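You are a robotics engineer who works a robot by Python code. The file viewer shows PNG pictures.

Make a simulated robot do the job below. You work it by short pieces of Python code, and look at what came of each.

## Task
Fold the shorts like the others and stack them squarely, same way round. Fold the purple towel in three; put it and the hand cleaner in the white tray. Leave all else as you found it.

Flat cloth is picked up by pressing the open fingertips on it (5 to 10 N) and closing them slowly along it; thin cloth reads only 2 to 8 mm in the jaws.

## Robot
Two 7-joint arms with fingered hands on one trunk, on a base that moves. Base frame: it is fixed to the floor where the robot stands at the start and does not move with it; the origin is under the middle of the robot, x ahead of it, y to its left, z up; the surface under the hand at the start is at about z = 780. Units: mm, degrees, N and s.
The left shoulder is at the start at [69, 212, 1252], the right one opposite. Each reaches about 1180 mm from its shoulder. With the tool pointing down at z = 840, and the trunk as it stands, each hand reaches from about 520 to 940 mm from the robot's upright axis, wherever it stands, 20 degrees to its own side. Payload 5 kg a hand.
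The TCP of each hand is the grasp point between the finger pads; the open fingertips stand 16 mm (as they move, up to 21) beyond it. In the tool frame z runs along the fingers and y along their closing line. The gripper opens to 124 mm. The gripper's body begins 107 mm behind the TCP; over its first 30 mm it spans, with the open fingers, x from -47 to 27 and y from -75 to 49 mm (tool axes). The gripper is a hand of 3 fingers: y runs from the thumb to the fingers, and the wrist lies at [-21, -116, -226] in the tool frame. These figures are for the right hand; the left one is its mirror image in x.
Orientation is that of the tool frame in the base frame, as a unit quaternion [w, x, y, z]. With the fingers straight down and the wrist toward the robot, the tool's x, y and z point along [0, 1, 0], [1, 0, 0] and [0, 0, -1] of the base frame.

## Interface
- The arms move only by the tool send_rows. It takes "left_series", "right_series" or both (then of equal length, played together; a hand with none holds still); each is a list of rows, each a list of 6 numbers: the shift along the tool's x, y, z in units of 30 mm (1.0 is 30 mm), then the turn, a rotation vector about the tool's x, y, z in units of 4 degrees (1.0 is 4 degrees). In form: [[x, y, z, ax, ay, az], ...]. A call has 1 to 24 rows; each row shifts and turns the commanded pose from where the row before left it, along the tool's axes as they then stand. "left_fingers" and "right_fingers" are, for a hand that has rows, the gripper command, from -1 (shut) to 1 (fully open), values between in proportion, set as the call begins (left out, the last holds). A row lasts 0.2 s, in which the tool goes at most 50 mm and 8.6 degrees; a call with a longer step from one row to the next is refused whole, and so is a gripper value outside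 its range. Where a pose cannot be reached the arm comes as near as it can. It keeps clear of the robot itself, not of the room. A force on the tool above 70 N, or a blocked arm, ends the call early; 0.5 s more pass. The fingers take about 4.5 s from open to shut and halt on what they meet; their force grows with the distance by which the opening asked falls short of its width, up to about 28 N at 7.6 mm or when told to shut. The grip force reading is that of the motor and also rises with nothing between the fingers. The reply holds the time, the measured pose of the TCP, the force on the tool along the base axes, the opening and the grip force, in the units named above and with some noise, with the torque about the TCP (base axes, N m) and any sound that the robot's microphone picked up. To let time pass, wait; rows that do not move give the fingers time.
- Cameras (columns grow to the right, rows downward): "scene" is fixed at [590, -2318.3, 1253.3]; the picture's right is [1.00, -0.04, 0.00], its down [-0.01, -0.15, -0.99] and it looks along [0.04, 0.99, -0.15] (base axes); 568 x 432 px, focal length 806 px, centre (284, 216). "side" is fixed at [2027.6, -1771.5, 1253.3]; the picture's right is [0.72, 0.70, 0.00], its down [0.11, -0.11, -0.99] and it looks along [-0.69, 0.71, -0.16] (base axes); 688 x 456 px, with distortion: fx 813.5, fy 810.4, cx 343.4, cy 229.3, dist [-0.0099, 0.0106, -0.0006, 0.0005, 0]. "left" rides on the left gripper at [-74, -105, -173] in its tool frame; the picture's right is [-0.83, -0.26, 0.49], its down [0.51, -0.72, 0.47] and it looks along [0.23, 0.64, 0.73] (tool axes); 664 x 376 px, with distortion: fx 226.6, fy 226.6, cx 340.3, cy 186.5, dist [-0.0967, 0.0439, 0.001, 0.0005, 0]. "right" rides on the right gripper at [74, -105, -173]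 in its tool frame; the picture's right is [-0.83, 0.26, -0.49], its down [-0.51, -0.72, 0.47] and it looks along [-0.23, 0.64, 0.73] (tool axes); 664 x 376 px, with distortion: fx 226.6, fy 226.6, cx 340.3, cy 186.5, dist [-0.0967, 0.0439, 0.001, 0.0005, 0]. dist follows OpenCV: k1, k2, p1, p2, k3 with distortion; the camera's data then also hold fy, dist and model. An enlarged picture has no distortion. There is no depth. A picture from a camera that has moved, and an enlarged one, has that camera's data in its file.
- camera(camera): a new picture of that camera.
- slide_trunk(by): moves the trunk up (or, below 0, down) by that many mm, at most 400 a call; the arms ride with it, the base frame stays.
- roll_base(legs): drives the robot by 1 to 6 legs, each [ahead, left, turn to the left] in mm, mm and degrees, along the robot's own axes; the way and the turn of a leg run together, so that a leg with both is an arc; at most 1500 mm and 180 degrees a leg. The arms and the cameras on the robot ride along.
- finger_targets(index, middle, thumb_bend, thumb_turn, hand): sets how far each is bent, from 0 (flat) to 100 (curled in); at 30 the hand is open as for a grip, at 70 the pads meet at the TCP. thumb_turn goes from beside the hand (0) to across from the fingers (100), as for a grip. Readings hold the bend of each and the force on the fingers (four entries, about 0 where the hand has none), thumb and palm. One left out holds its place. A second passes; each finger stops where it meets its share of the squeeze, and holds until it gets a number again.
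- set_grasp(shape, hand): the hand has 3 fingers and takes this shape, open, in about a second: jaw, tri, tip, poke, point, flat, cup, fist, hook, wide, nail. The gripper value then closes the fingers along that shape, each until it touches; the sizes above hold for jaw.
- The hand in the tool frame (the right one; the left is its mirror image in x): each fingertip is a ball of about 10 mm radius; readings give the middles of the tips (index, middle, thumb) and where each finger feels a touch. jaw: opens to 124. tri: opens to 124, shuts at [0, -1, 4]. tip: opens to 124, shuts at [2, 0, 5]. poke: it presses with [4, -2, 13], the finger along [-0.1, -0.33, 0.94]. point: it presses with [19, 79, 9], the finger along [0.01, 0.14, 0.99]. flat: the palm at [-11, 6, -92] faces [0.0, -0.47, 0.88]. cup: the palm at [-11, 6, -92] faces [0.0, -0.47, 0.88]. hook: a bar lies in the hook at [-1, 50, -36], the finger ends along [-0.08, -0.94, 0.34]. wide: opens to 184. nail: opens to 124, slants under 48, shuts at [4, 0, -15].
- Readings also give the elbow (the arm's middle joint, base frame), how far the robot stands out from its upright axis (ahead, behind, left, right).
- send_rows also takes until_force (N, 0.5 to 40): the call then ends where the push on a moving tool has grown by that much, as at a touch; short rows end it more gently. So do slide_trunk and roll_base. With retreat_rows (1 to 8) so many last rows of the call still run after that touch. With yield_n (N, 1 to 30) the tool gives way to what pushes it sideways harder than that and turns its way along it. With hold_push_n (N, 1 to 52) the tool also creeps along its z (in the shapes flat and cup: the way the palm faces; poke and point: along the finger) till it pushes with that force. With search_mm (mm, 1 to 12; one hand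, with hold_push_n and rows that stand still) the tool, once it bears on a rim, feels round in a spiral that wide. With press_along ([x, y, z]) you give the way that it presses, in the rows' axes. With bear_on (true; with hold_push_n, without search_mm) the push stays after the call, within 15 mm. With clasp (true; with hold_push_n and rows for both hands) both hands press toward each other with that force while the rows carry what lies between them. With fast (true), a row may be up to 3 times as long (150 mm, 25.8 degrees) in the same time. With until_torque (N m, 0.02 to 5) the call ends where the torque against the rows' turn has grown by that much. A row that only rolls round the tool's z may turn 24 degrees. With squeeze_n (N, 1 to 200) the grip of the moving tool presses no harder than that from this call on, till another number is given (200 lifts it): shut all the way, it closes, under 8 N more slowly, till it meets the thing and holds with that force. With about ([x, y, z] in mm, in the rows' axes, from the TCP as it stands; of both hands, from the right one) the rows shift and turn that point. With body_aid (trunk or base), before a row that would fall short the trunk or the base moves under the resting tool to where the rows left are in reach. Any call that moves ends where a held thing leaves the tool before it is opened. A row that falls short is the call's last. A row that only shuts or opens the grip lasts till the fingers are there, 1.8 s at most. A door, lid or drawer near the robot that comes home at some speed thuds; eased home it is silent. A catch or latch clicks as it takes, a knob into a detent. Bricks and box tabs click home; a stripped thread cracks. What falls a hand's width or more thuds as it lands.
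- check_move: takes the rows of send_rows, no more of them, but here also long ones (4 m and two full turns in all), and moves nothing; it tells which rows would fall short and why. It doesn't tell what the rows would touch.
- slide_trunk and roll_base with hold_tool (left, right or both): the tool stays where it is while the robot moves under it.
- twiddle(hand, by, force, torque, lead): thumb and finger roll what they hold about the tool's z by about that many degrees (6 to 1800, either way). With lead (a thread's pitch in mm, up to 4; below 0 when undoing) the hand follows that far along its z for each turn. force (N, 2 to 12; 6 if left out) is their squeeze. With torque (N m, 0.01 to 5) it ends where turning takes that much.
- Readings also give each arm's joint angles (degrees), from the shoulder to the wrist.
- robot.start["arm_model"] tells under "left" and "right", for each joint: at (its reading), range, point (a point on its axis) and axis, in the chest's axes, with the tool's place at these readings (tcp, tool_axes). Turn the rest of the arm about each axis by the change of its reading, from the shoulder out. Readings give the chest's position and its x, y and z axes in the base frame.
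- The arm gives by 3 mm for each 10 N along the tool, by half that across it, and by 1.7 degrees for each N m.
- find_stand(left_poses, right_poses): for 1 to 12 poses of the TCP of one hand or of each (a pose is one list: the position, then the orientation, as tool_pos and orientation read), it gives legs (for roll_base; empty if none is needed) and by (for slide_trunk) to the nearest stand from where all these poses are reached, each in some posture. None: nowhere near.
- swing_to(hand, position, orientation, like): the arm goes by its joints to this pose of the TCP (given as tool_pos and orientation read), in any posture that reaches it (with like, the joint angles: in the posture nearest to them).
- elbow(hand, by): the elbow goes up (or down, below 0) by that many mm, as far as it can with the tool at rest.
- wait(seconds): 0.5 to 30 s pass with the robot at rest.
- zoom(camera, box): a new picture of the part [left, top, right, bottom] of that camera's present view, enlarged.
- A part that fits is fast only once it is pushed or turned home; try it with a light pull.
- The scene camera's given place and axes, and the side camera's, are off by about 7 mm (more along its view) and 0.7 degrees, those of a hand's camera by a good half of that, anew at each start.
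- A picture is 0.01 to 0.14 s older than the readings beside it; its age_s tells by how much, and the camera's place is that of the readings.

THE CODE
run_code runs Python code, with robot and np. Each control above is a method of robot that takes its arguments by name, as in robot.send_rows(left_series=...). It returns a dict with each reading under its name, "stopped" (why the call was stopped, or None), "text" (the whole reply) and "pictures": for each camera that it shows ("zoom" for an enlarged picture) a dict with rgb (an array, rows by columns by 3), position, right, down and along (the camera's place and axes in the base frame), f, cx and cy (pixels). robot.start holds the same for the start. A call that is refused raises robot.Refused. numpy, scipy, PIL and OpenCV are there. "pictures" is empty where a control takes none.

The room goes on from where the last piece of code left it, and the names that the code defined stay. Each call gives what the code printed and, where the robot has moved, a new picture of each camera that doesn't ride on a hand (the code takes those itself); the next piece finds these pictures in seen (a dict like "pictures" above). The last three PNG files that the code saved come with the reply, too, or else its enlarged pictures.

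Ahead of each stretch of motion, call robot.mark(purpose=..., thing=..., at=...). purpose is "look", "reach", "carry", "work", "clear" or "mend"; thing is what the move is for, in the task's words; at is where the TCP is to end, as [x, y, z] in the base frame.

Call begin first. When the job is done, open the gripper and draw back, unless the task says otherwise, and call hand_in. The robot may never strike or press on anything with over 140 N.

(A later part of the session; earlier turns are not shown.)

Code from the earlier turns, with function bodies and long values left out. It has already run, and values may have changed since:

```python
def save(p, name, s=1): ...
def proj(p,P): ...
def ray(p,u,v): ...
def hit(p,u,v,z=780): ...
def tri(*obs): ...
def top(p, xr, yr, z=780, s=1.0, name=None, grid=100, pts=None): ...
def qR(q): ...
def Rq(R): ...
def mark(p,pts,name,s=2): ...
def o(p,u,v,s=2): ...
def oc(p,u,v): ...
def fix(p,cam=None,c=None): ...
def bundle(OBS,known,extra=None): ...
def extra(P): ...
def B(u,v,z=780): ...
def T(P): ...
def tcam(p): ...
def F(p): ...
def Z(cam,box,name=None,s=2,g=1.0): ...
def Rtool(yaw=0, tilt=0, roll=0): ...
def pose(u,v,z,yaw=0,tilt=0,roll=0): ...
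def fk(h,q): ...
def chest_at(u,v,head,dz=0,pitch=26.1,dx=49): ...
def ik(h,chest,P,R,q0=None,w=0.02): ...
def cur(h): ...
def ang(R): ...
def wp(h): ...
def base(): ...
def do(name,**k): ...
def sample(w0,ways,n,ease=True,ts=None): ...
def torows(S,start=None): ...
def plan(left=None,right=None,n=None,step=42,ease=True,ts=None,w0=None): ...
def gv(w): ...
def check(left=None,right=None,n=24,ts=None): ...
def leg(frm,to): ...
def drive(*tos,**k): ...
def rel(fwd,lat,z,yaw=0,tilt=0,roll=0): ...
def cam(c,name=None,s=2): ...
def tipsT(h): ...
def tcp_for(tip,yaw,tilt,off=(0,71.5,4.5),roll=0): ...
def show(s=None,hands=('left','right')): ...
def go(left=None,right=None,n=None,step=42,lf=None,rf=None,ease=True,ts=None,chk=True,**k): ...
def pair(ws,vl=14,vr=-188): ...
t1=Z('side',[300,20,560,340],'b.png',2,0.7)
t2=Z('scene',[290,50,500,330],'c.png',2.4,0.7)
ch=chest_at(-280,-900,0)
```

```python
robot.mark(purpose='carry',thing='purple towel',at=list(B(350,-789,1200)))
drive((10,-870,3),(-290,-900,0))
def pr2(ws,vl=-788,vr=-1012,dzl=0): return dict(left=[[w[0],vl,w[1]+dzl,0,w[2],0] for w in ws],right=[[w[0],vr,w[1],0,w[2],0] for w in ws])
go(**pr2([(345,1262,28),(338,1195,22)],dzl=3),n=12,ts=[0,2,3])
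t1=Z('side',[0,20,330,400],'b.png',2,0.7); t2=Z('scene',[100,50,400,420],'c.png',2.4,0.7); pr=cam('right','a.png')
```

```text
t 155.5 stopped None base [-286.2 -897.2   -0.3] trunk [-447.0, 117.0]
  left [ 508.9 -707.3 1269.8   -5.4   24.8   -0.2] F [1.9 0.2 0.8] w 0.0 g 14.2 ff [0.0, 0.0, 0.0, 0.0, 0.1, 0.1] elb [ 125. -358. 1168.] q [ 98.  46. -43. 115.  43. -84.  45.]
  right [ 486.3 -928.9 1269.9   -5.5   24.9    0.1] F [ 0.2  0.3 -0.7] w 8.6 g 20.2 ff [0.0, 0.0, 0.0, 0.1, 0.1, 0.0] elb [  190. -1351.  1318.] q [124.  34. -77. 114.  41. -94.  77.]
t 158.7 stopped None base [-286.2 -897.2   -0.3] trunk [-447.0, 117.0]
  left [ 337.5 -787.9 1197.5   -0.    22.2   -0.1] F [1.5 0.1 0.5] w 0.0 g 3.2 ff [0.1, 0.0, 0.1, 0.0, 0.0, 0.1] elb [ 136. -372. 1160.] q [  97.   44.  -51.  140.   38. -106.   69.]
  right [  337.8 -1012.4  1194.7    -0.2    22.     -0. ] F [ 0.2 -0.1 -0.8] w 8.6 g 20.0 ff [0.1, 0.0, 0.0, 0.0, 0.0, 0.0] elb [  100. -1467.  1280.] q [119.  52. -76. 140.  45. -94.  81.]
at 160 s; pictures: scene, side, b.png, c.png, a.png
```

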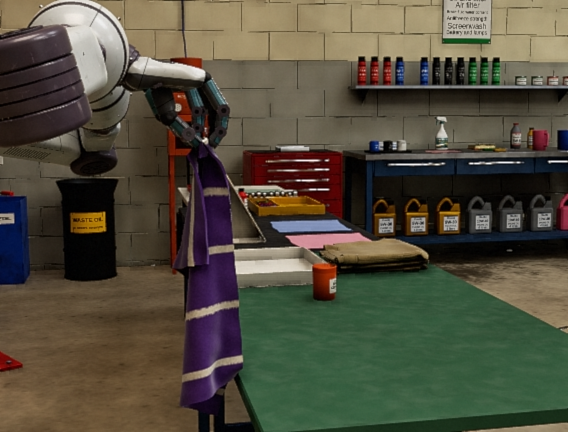

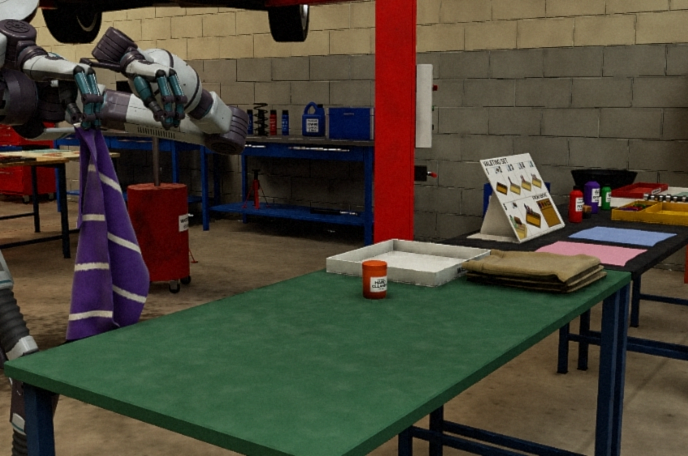

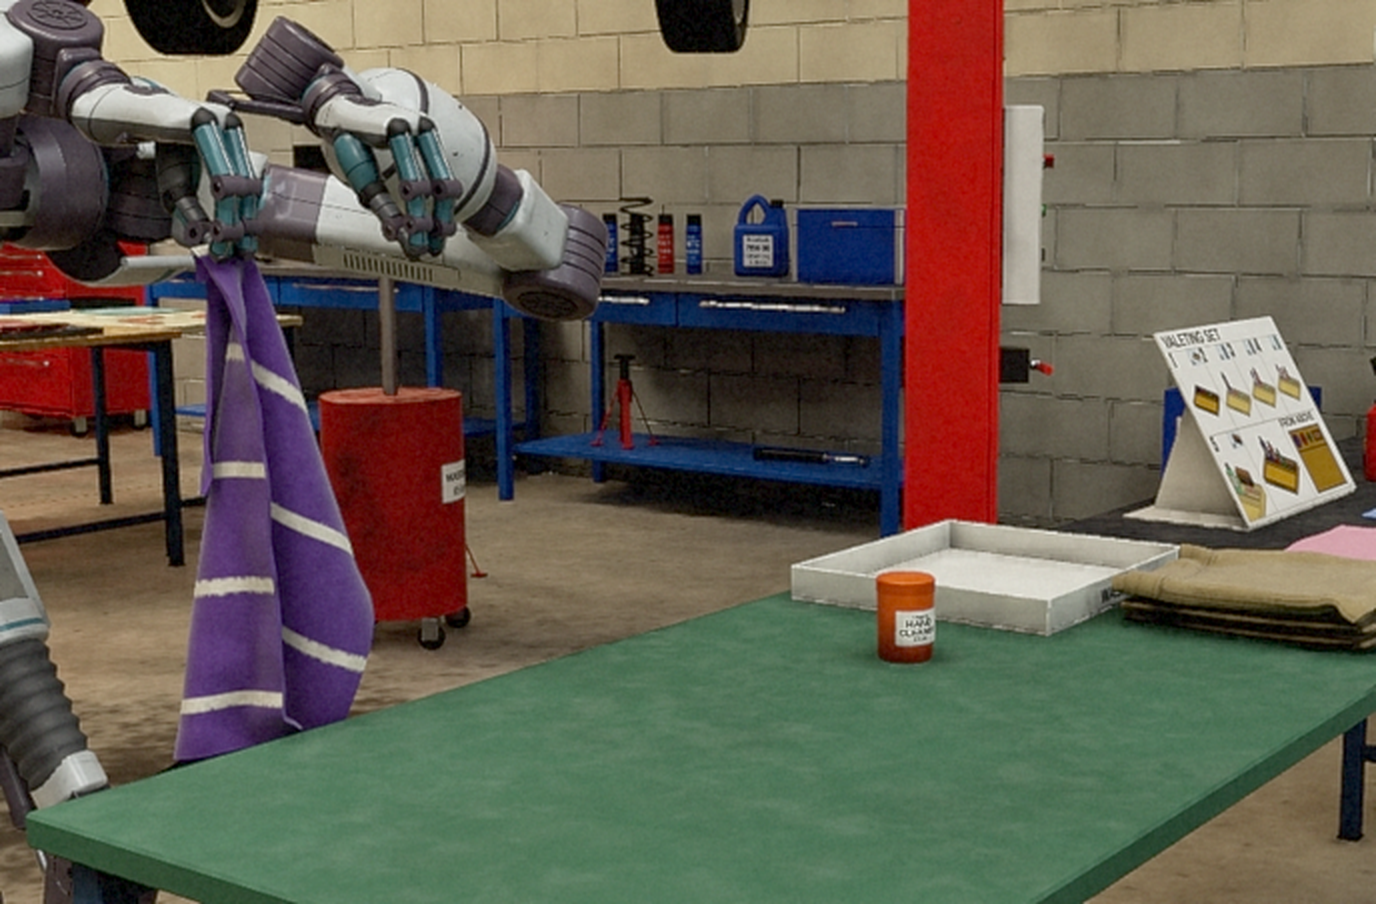

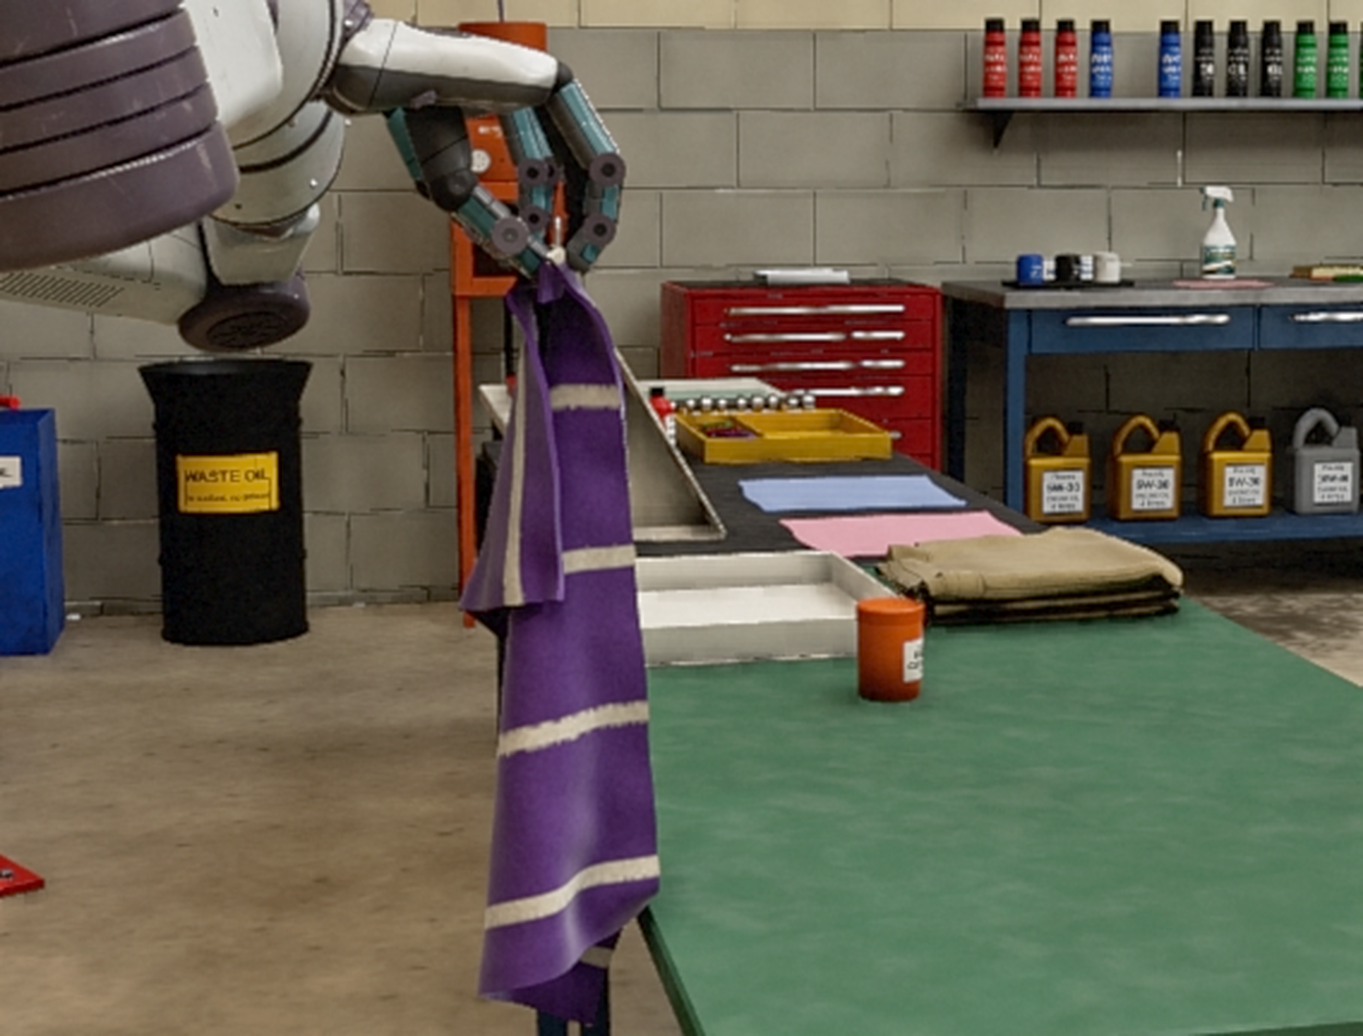

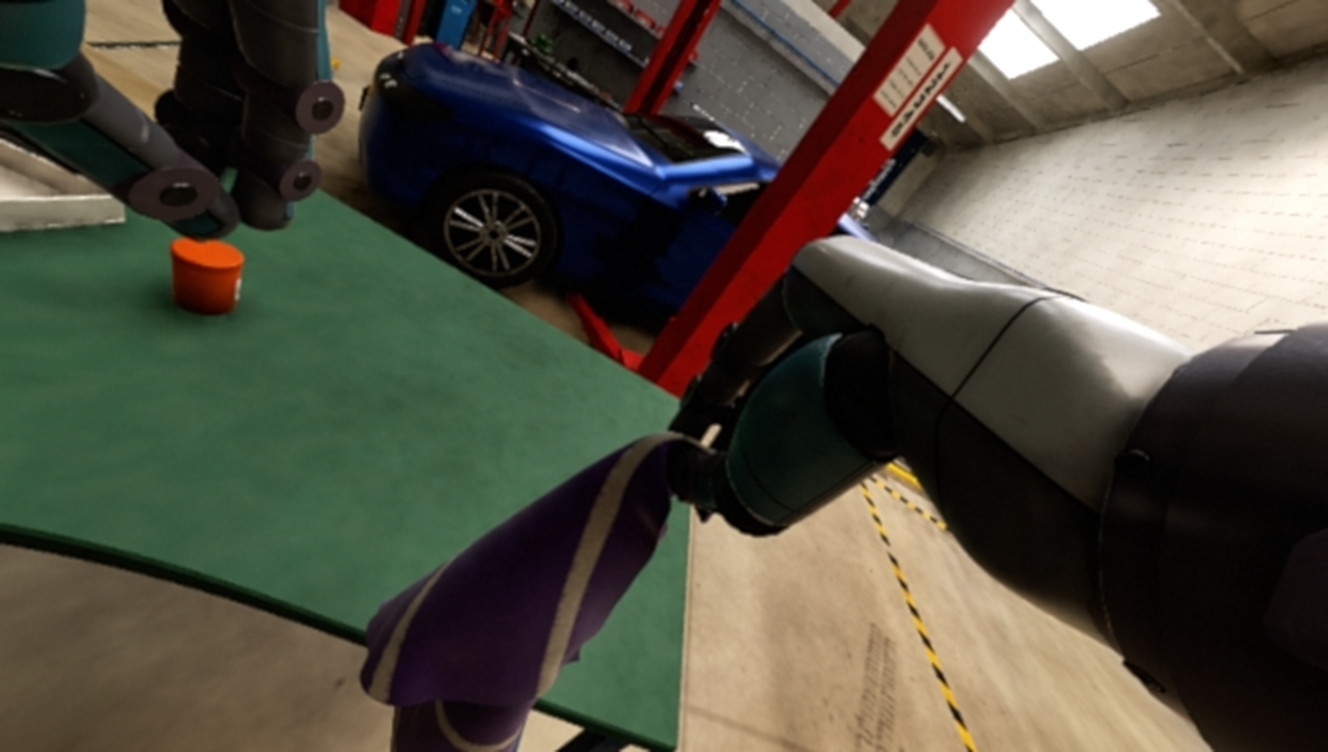

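```python
t1=Z('side',[20,110,190,260],'b.png',2,0.6); t2=Z('scene',[130,130,290,290],'c.png',2.4,0.6); pl=cam('left'); q=dict(pl); q['rgb']=(255*(pl['rgb']/255.)**0.6).astype(np.uint8); save(q,'a.png',2)
```

```text
at 160 s; pictures: b.png, c.png, a.png
```

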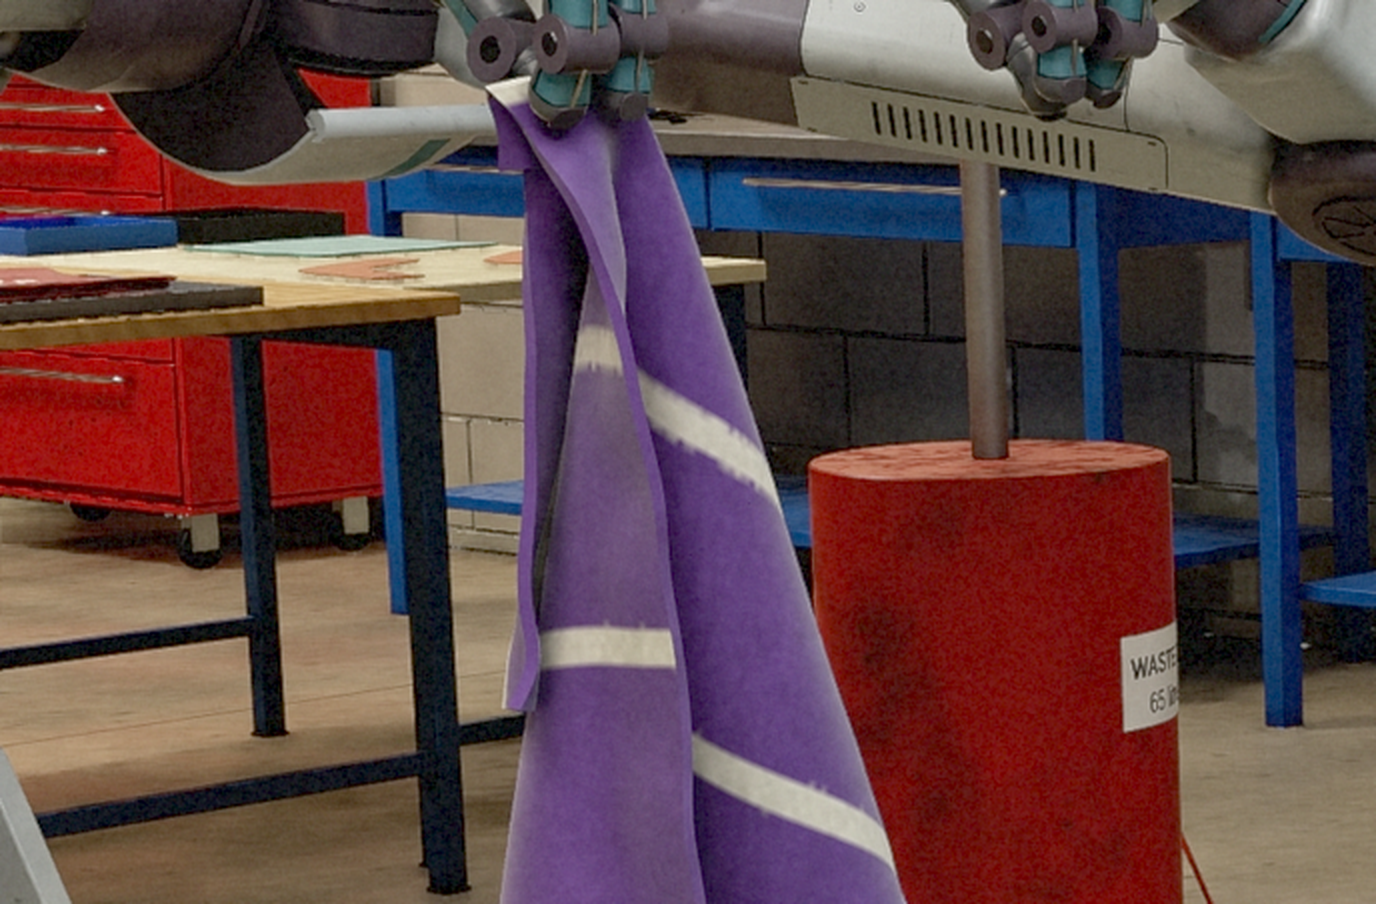

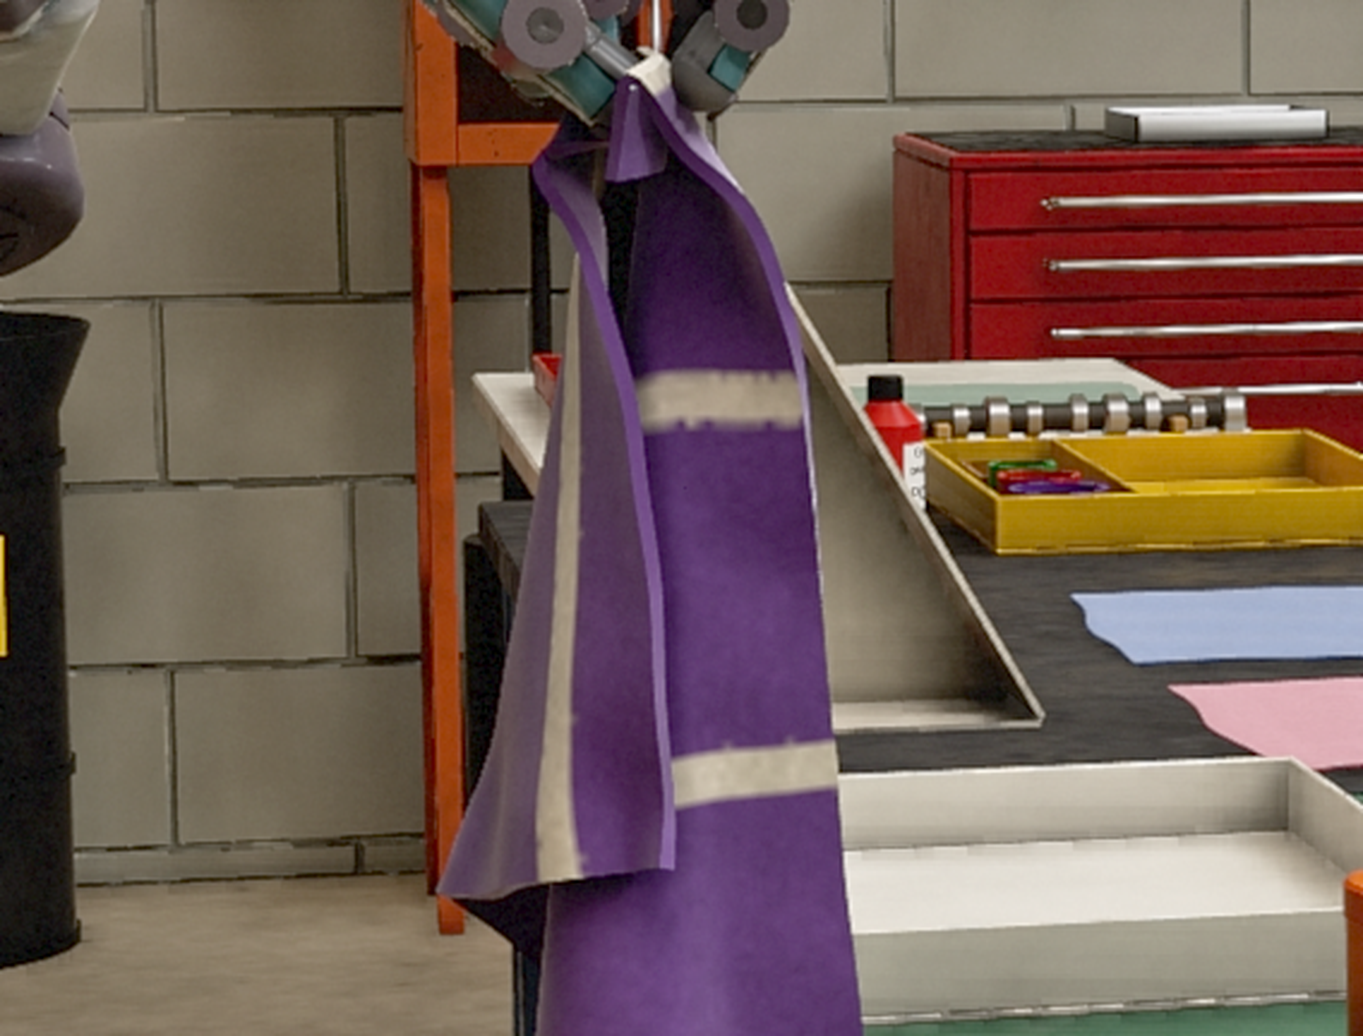

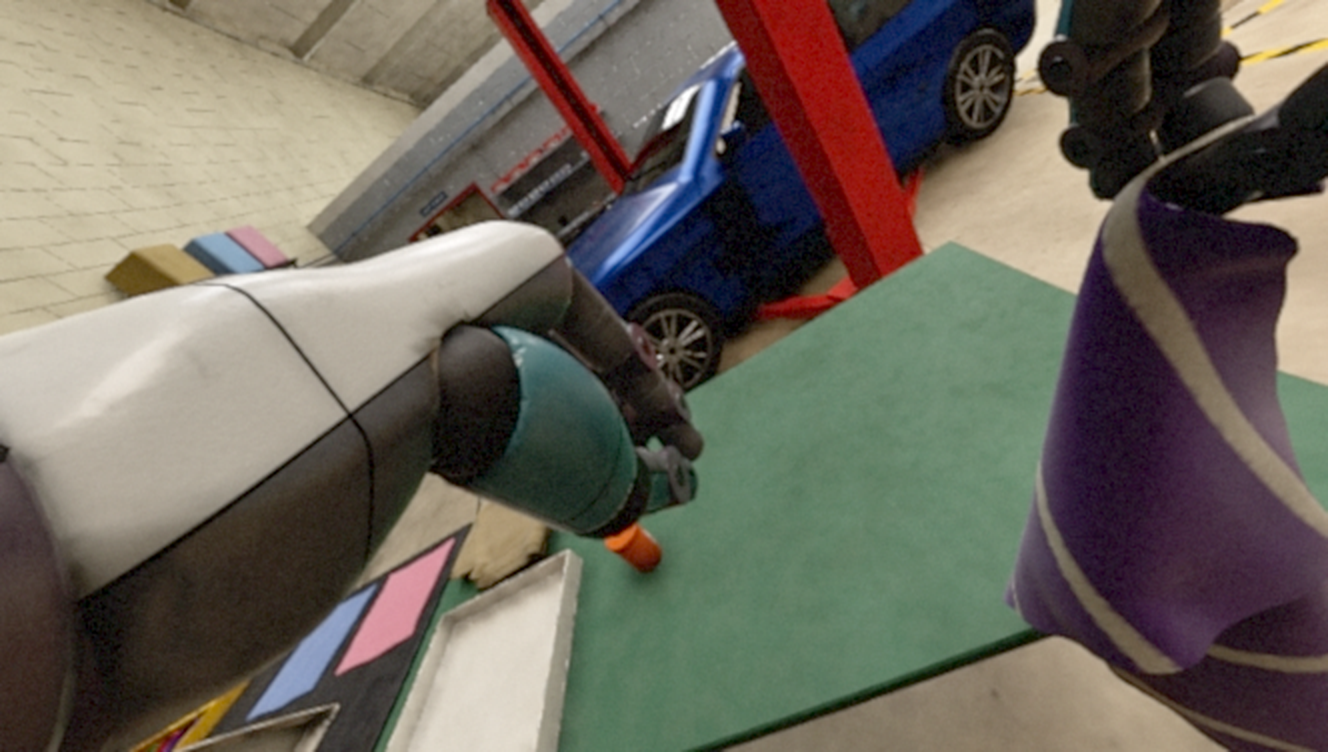

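```python
for nm,a,b in [('A',(530,708),(668,867)),('stripe at side edge',(508,703),(560,878)),('top edge mid',(531,400),(648,520)),('right edge stripe3',(675,648),(835,765))]:
    X,e=tri((F(t1),a[0]/2,a[1]/2),(F(t2),b[0]/2.4,b[1]/2.4)); print(nm,X.round(),e)
print(tri((F(t2),438/2.4,892/2.4),(F(pl),1215/2,648/2)))
for yr,yl in((100,-28),(115,-13)):
    L=[[335,-770,1100,yl/2,10,-35],[320,-800,985,yl,0,-75],[315,-935,975,yl,0,-75]]
    Rr=[[320,-985,1200,yr/2,22,0],[305,-960,1200,yr,22,0],[305,-960,1200,yr,22,0]]
    print(yr,check(left=L,right=Rr,ts=[0,1,2,2.6]))
```

```text
A [  339. -1038.   992.] [0.2, 0.2]
stripe at side edge [  312. -1026.   989.] [1.0, 1.0]
top edge mid [  336. -1029.  1089.] [6.2, 6.2]
right edge stripe3 [  387. -1016.  1014.] [0.2, 0.2]
(array([ 286.38998262, -961.42413596,  973.40365416]), [2.2, 2.2])
100 every row is in reach
left fingertips at the last pose, as now bent (base frame): [[479.0, -876.0, 983.0], [477.0, -867.0, 960.0], [466.0, -867.0, 974.0]]
right fingertips at the last pose, as now bent (base frame): [[455.0, -882.0, 1201.0], [477.0, -874.0, 1200.0], [470.0, -900.0, 1196.0]]
115 every row is in reach
left fingertips at the last pose, as now bent (base frame): [[481.0, -873.0, 983.0], [477.0, -866.0, 960.0], [466.0, -868.0, 974.0]]
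right fingertips at the last pose, as now bent (base frame): [[452.0, -885.0, 1200.0], [472.0, -872.0, 1200.0], [471.0, -899.0, 1196.0]]
at 160 s; pictures: scene, side
```

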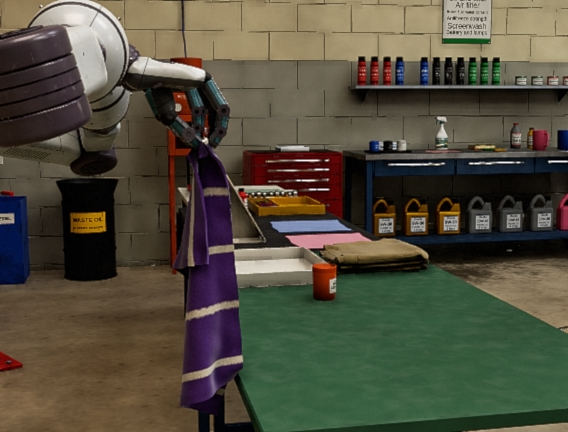

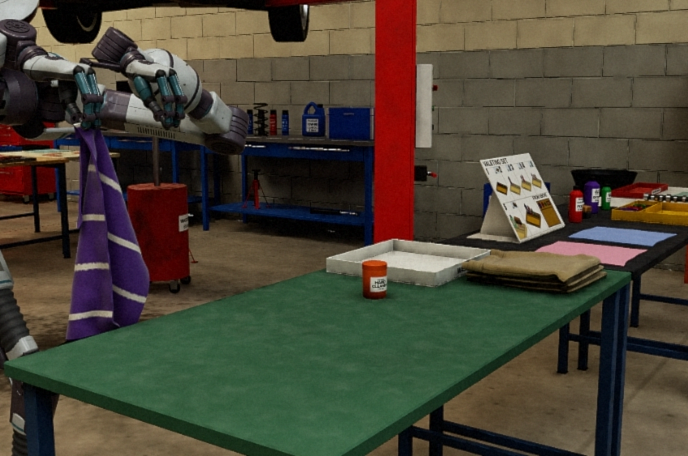

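```python
robot.mark(purpose='mend',thing='purple towel',at=list(B(330,-820,1005)))
go(left=[[340,-770,1110,-7,10,-35],[345,-820,1010,-14,0,-75]],right=[[318,-985,1200,50,22,0],[305,-960,1200,100,22,0]],ts=[0,1,2],n=19,lf=50)
t1=Z('side',[20,110,230,280],'b.png',2,0.6); t2=Z('scene',[120,130,290,290],'c.png',2.4,0.6)
def camg(c,name,g=0.6):
    p=cam(c); q=dict(p); q['rgb']=(255*(p['rgb']/255.)**g).astype(np.uint8); save(q,name,2); return p
pl=camg('left','a.png')
```

```text
t 164.3 stopped None base [-286.2 -897.2   -0.3] trunk [-447.0, 117.0]
  left [ 344.9 -819.6 1011.   -14.1    0.2  -74.8] F [-1.7  1.3  0.3] w 49.3 g 0.2 ff [0.1, 0.0, 0.1, 0.1, 0.0, 0.0] elb [ -70. -321.  979.] q [ 48.  52. -30. 115. 105. -35.  32.]
  right [ 305.  -959.6 1200.8  100.4   22.     0.1] F [-0.6 -0.6 -0.7] w 7.0 g 19.9 ff [0.0, 0.0, 0.1, 0.0, 0.0, 0.0] elb [   97. -1468.  1216.] q [106.  52. -63. 109. 132. -66. -46.]
at 166 s; pictures: scene, side, b.png, c.png, a.png
```

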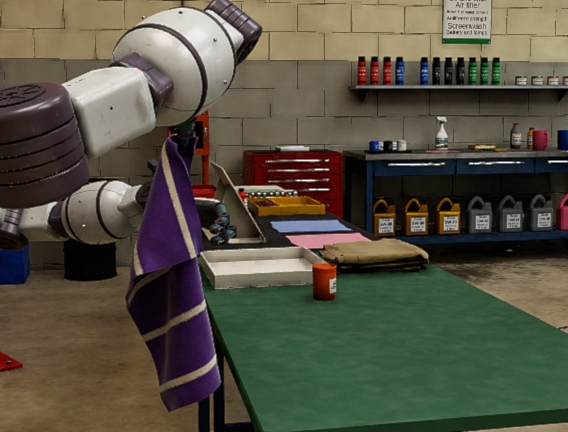

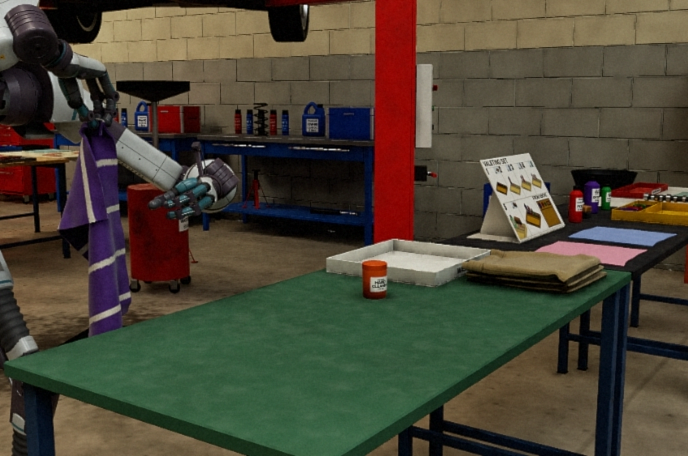

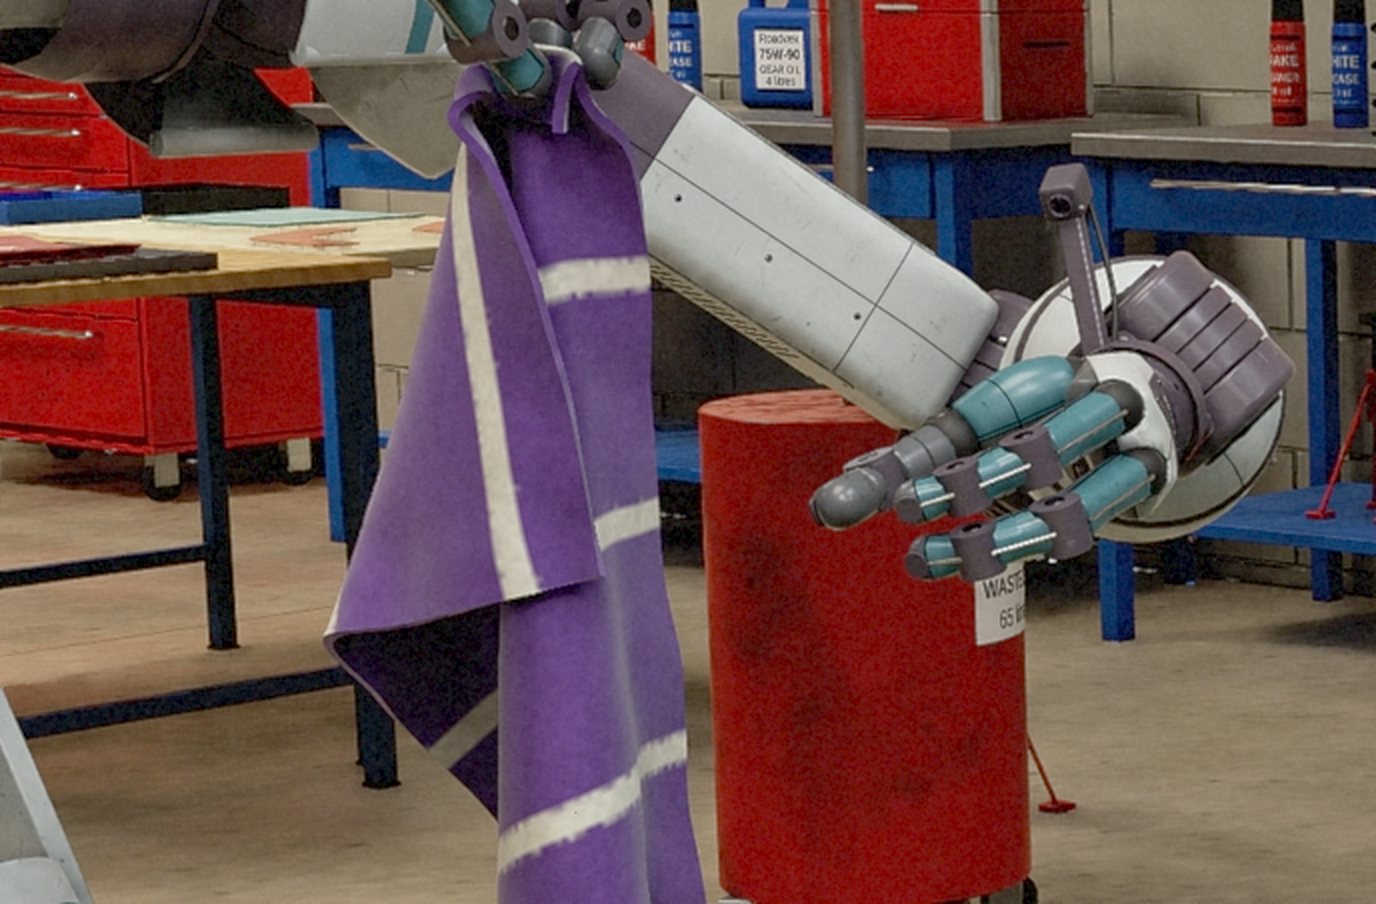

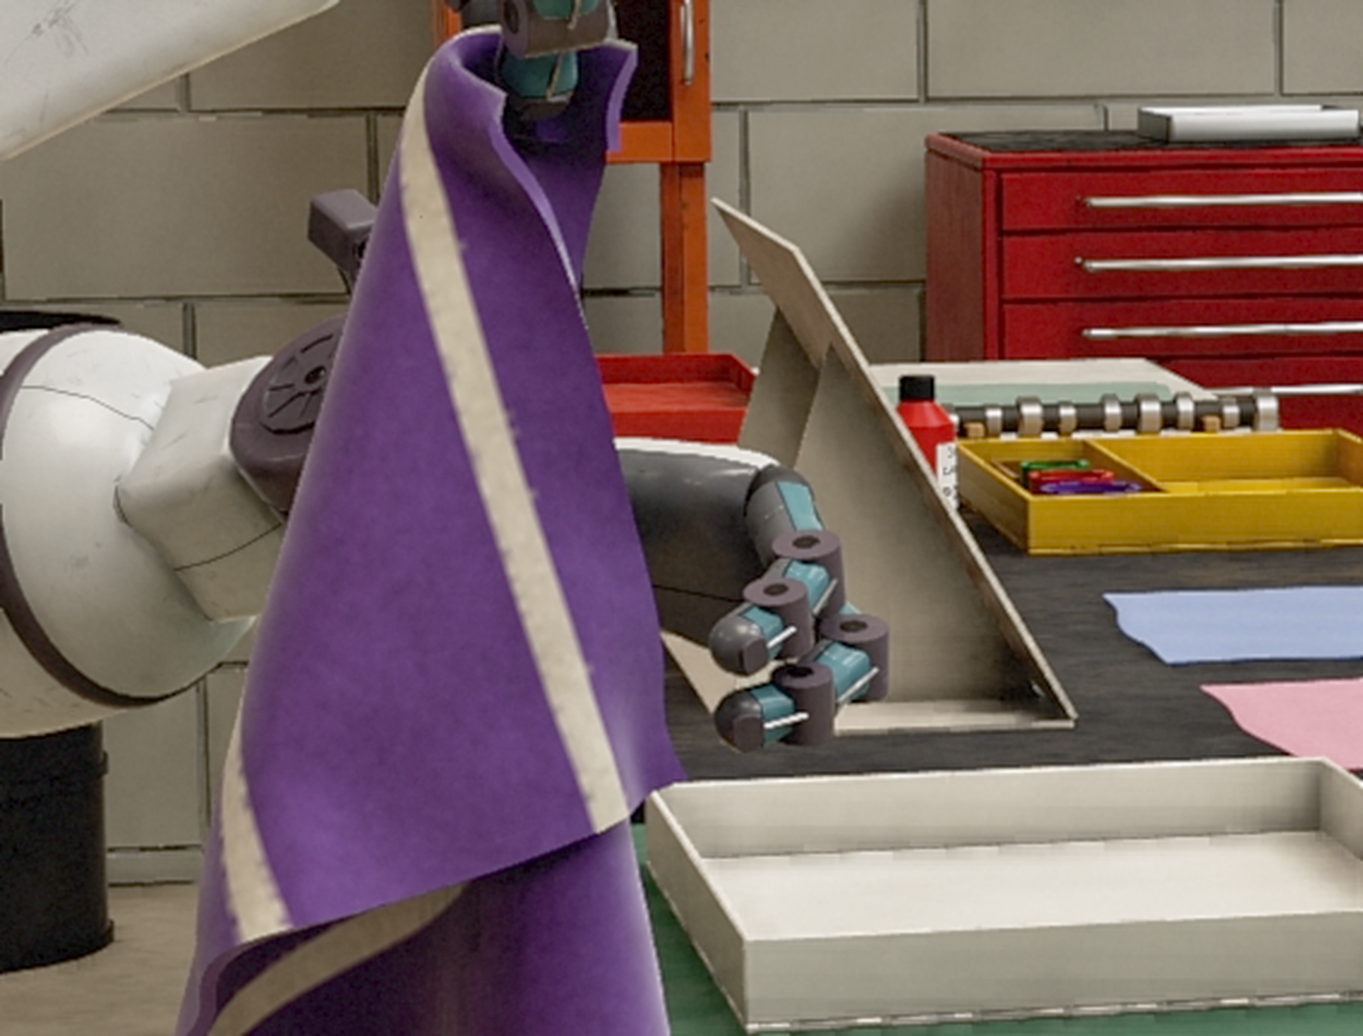

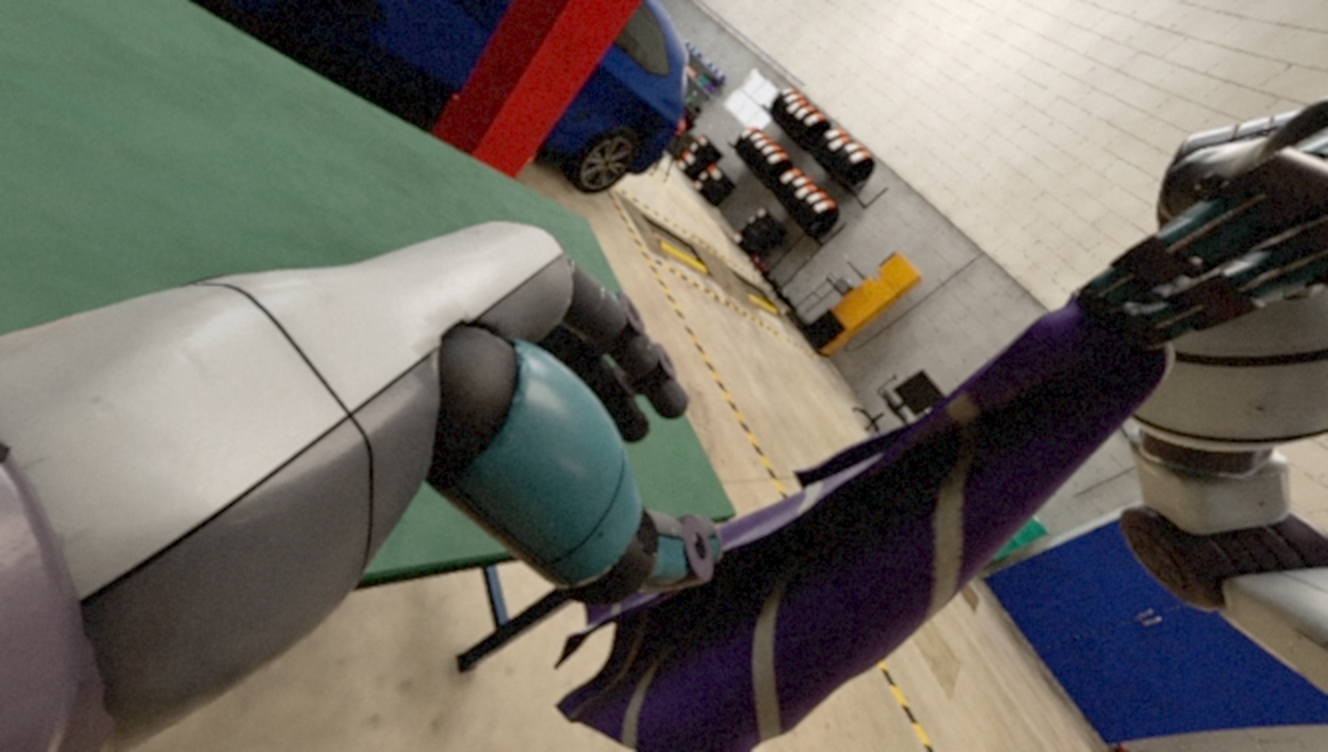

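```python
print('A',tri((F(t1),601/2,575/2),(F(t2),687/2.4,778/2.4),(F(pl),797/2,473/2)))
for nm,a,b in [('stripe1 side',(520,595),(612,825)),('stripe2 side',(332,632),(265,935)),('top edge',(545,285),(585,335)),('top edge low',(585,500),(663,670))]:
    X,e=tri((F(t1),a[0]/2,a[1]/2),(F(t2),b[0]/2.4,b[1]/2.4)); print(nm,X.round(),e)
print('right edge stripe2',tri((F(t1),648/2,272/2),(F(pl),958/2,402/2)))
print('right edge stripe3',tri((F(t1),660/2,512/2),(F(pl),815/2,492/2)))
l2=Z('left',[350,170,520,320],'a.png',2,0.5); r2=camg('right','b.png',0.5); r3=Z('side',[70,105,130,150],'c.png',2,0.6)
```

```text
A (array([ 341.32852385, -969.02728767, 1003.12004002]), [0.8, 2.4, 2.9])
stripe1 side [ 321. -991.  996.] [0.4, 0.4]
stripe2 side [  227. -1009.   974.] [1.1, 1.1]
top edge [ 318. -969. 1121.] [5.1, 5.1]
top edge low [ 337. -971. 1033.] [0.7, 0.7]
right edge stripe2 (array([ 312.25465351, -912.37526946, 1117.11094253]), [0.3, 0.3])
right edge stripe3 (array([ 315.5725618 , -917.27139725, 1022.95469457]), [3.2, 3.2])
at 169 s; pictures: a.png, b.png, c.png
```

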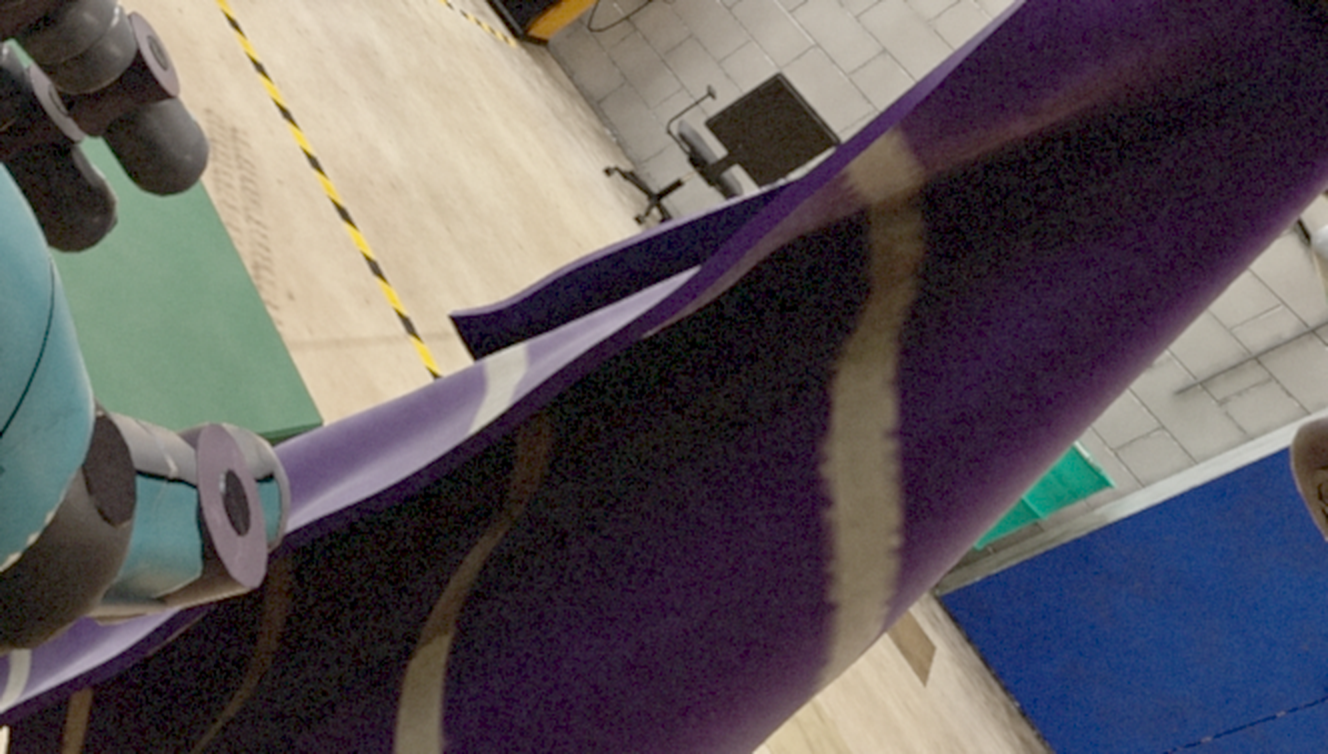

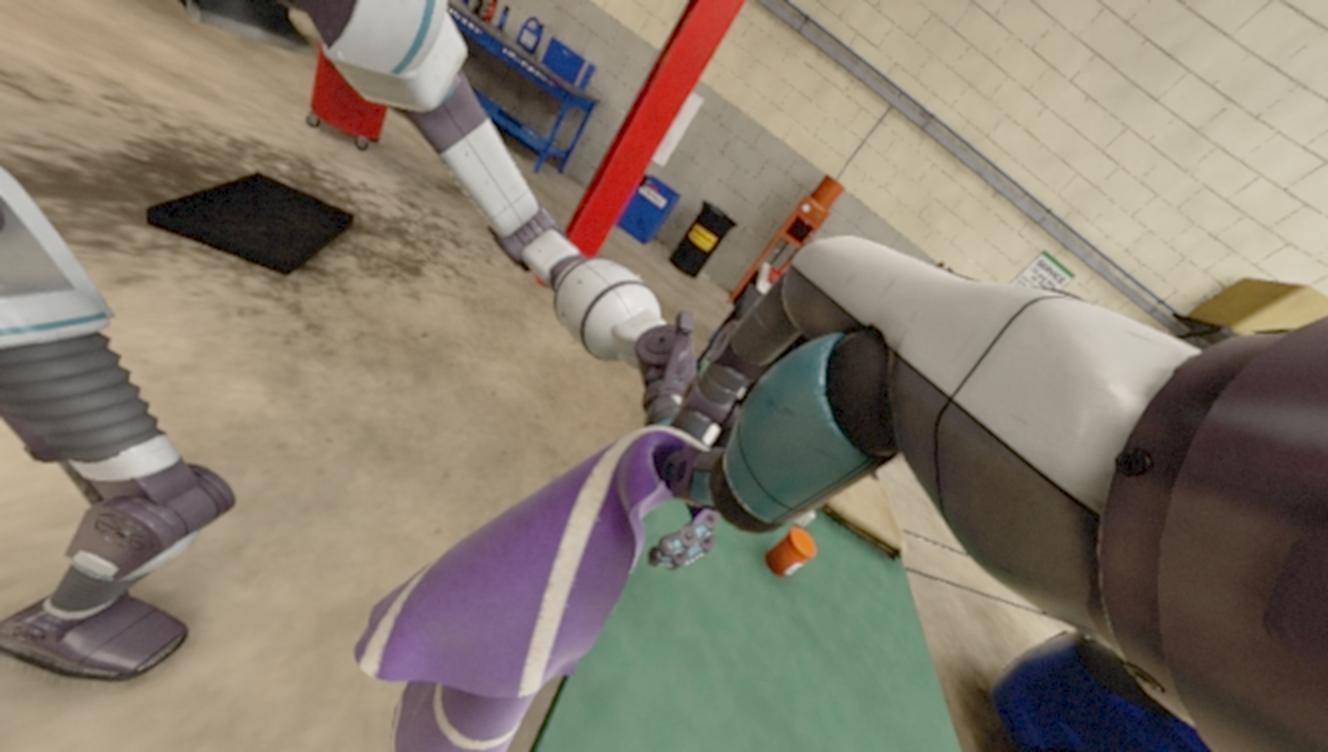

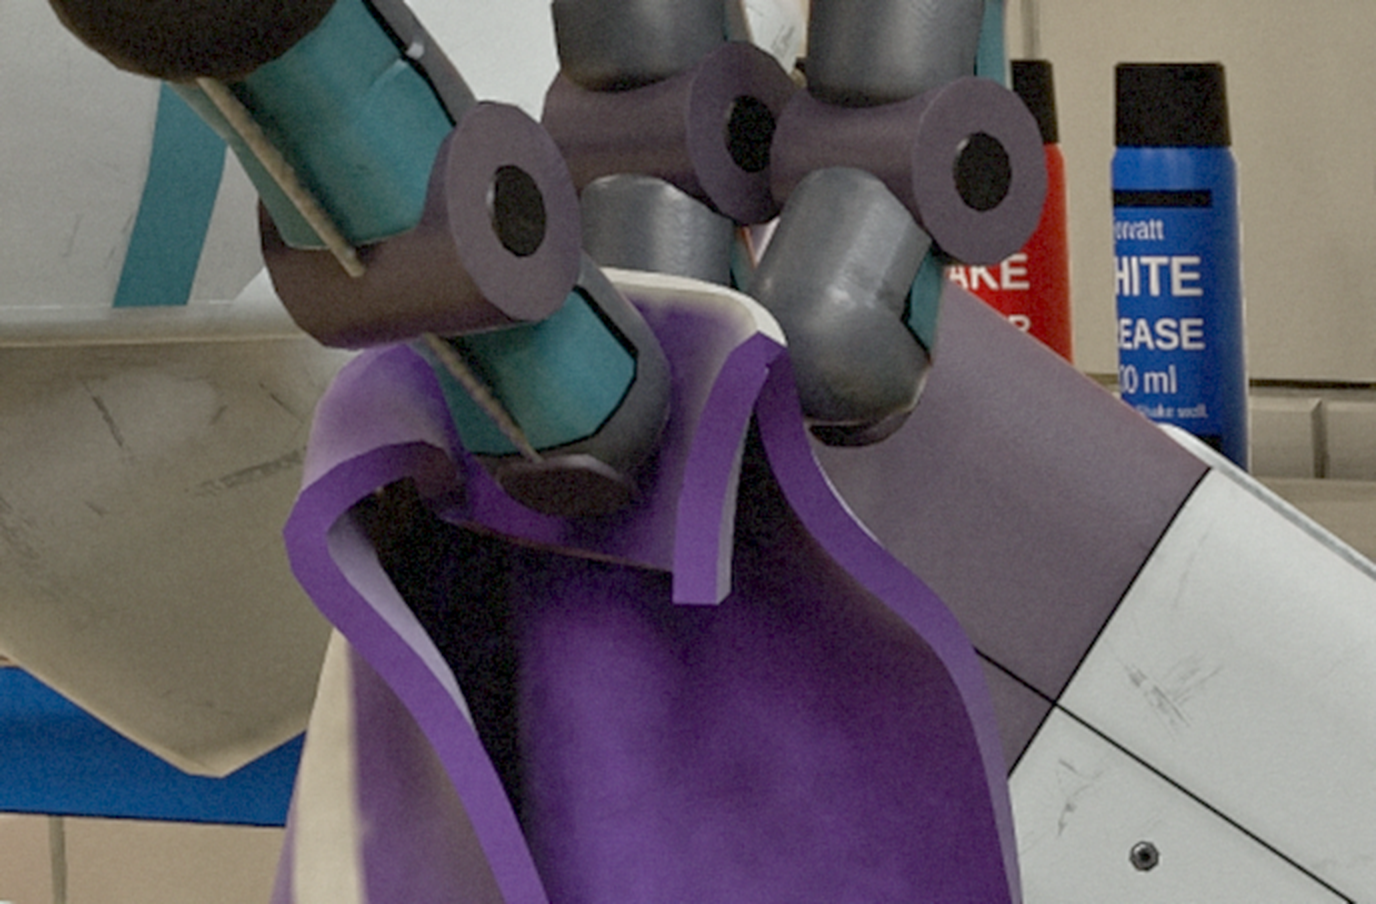

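```python
import inspect
show()
pl=camg('left','l.png',0.8)
pr_=camg('right','r.png',0.8)
```

```text
t 164.3 stopped None base [-286.2 -897.2   -0.3] trunk [-447.0, 117.0]
  left [ 344.9 -819.6 1011.   -14.1    0.2  -74.8] F [-1.7  1.3  0.3] w 49.3 g 0.2 ff [0.1, 0.0, 0.1, 0.1, 0.0, 0.0] elb [ -70. -321.  979.] q [ 48.  52. -30. 115. 105. -35.  32.]
  right [ 305.  -959.6 1200.8  100.4   22.     0.1] F [-0.6 -0.6 -0.7] w 7.0 g 19.9 ff [0.0, 0.0, 0.1, 0.0, 0.0, 0.0] elb [   97. -1468.  1216.] q [106.  52. -63. 109. 132. -66. -46.]
at 169 s; pictures: l.png, r.png
```

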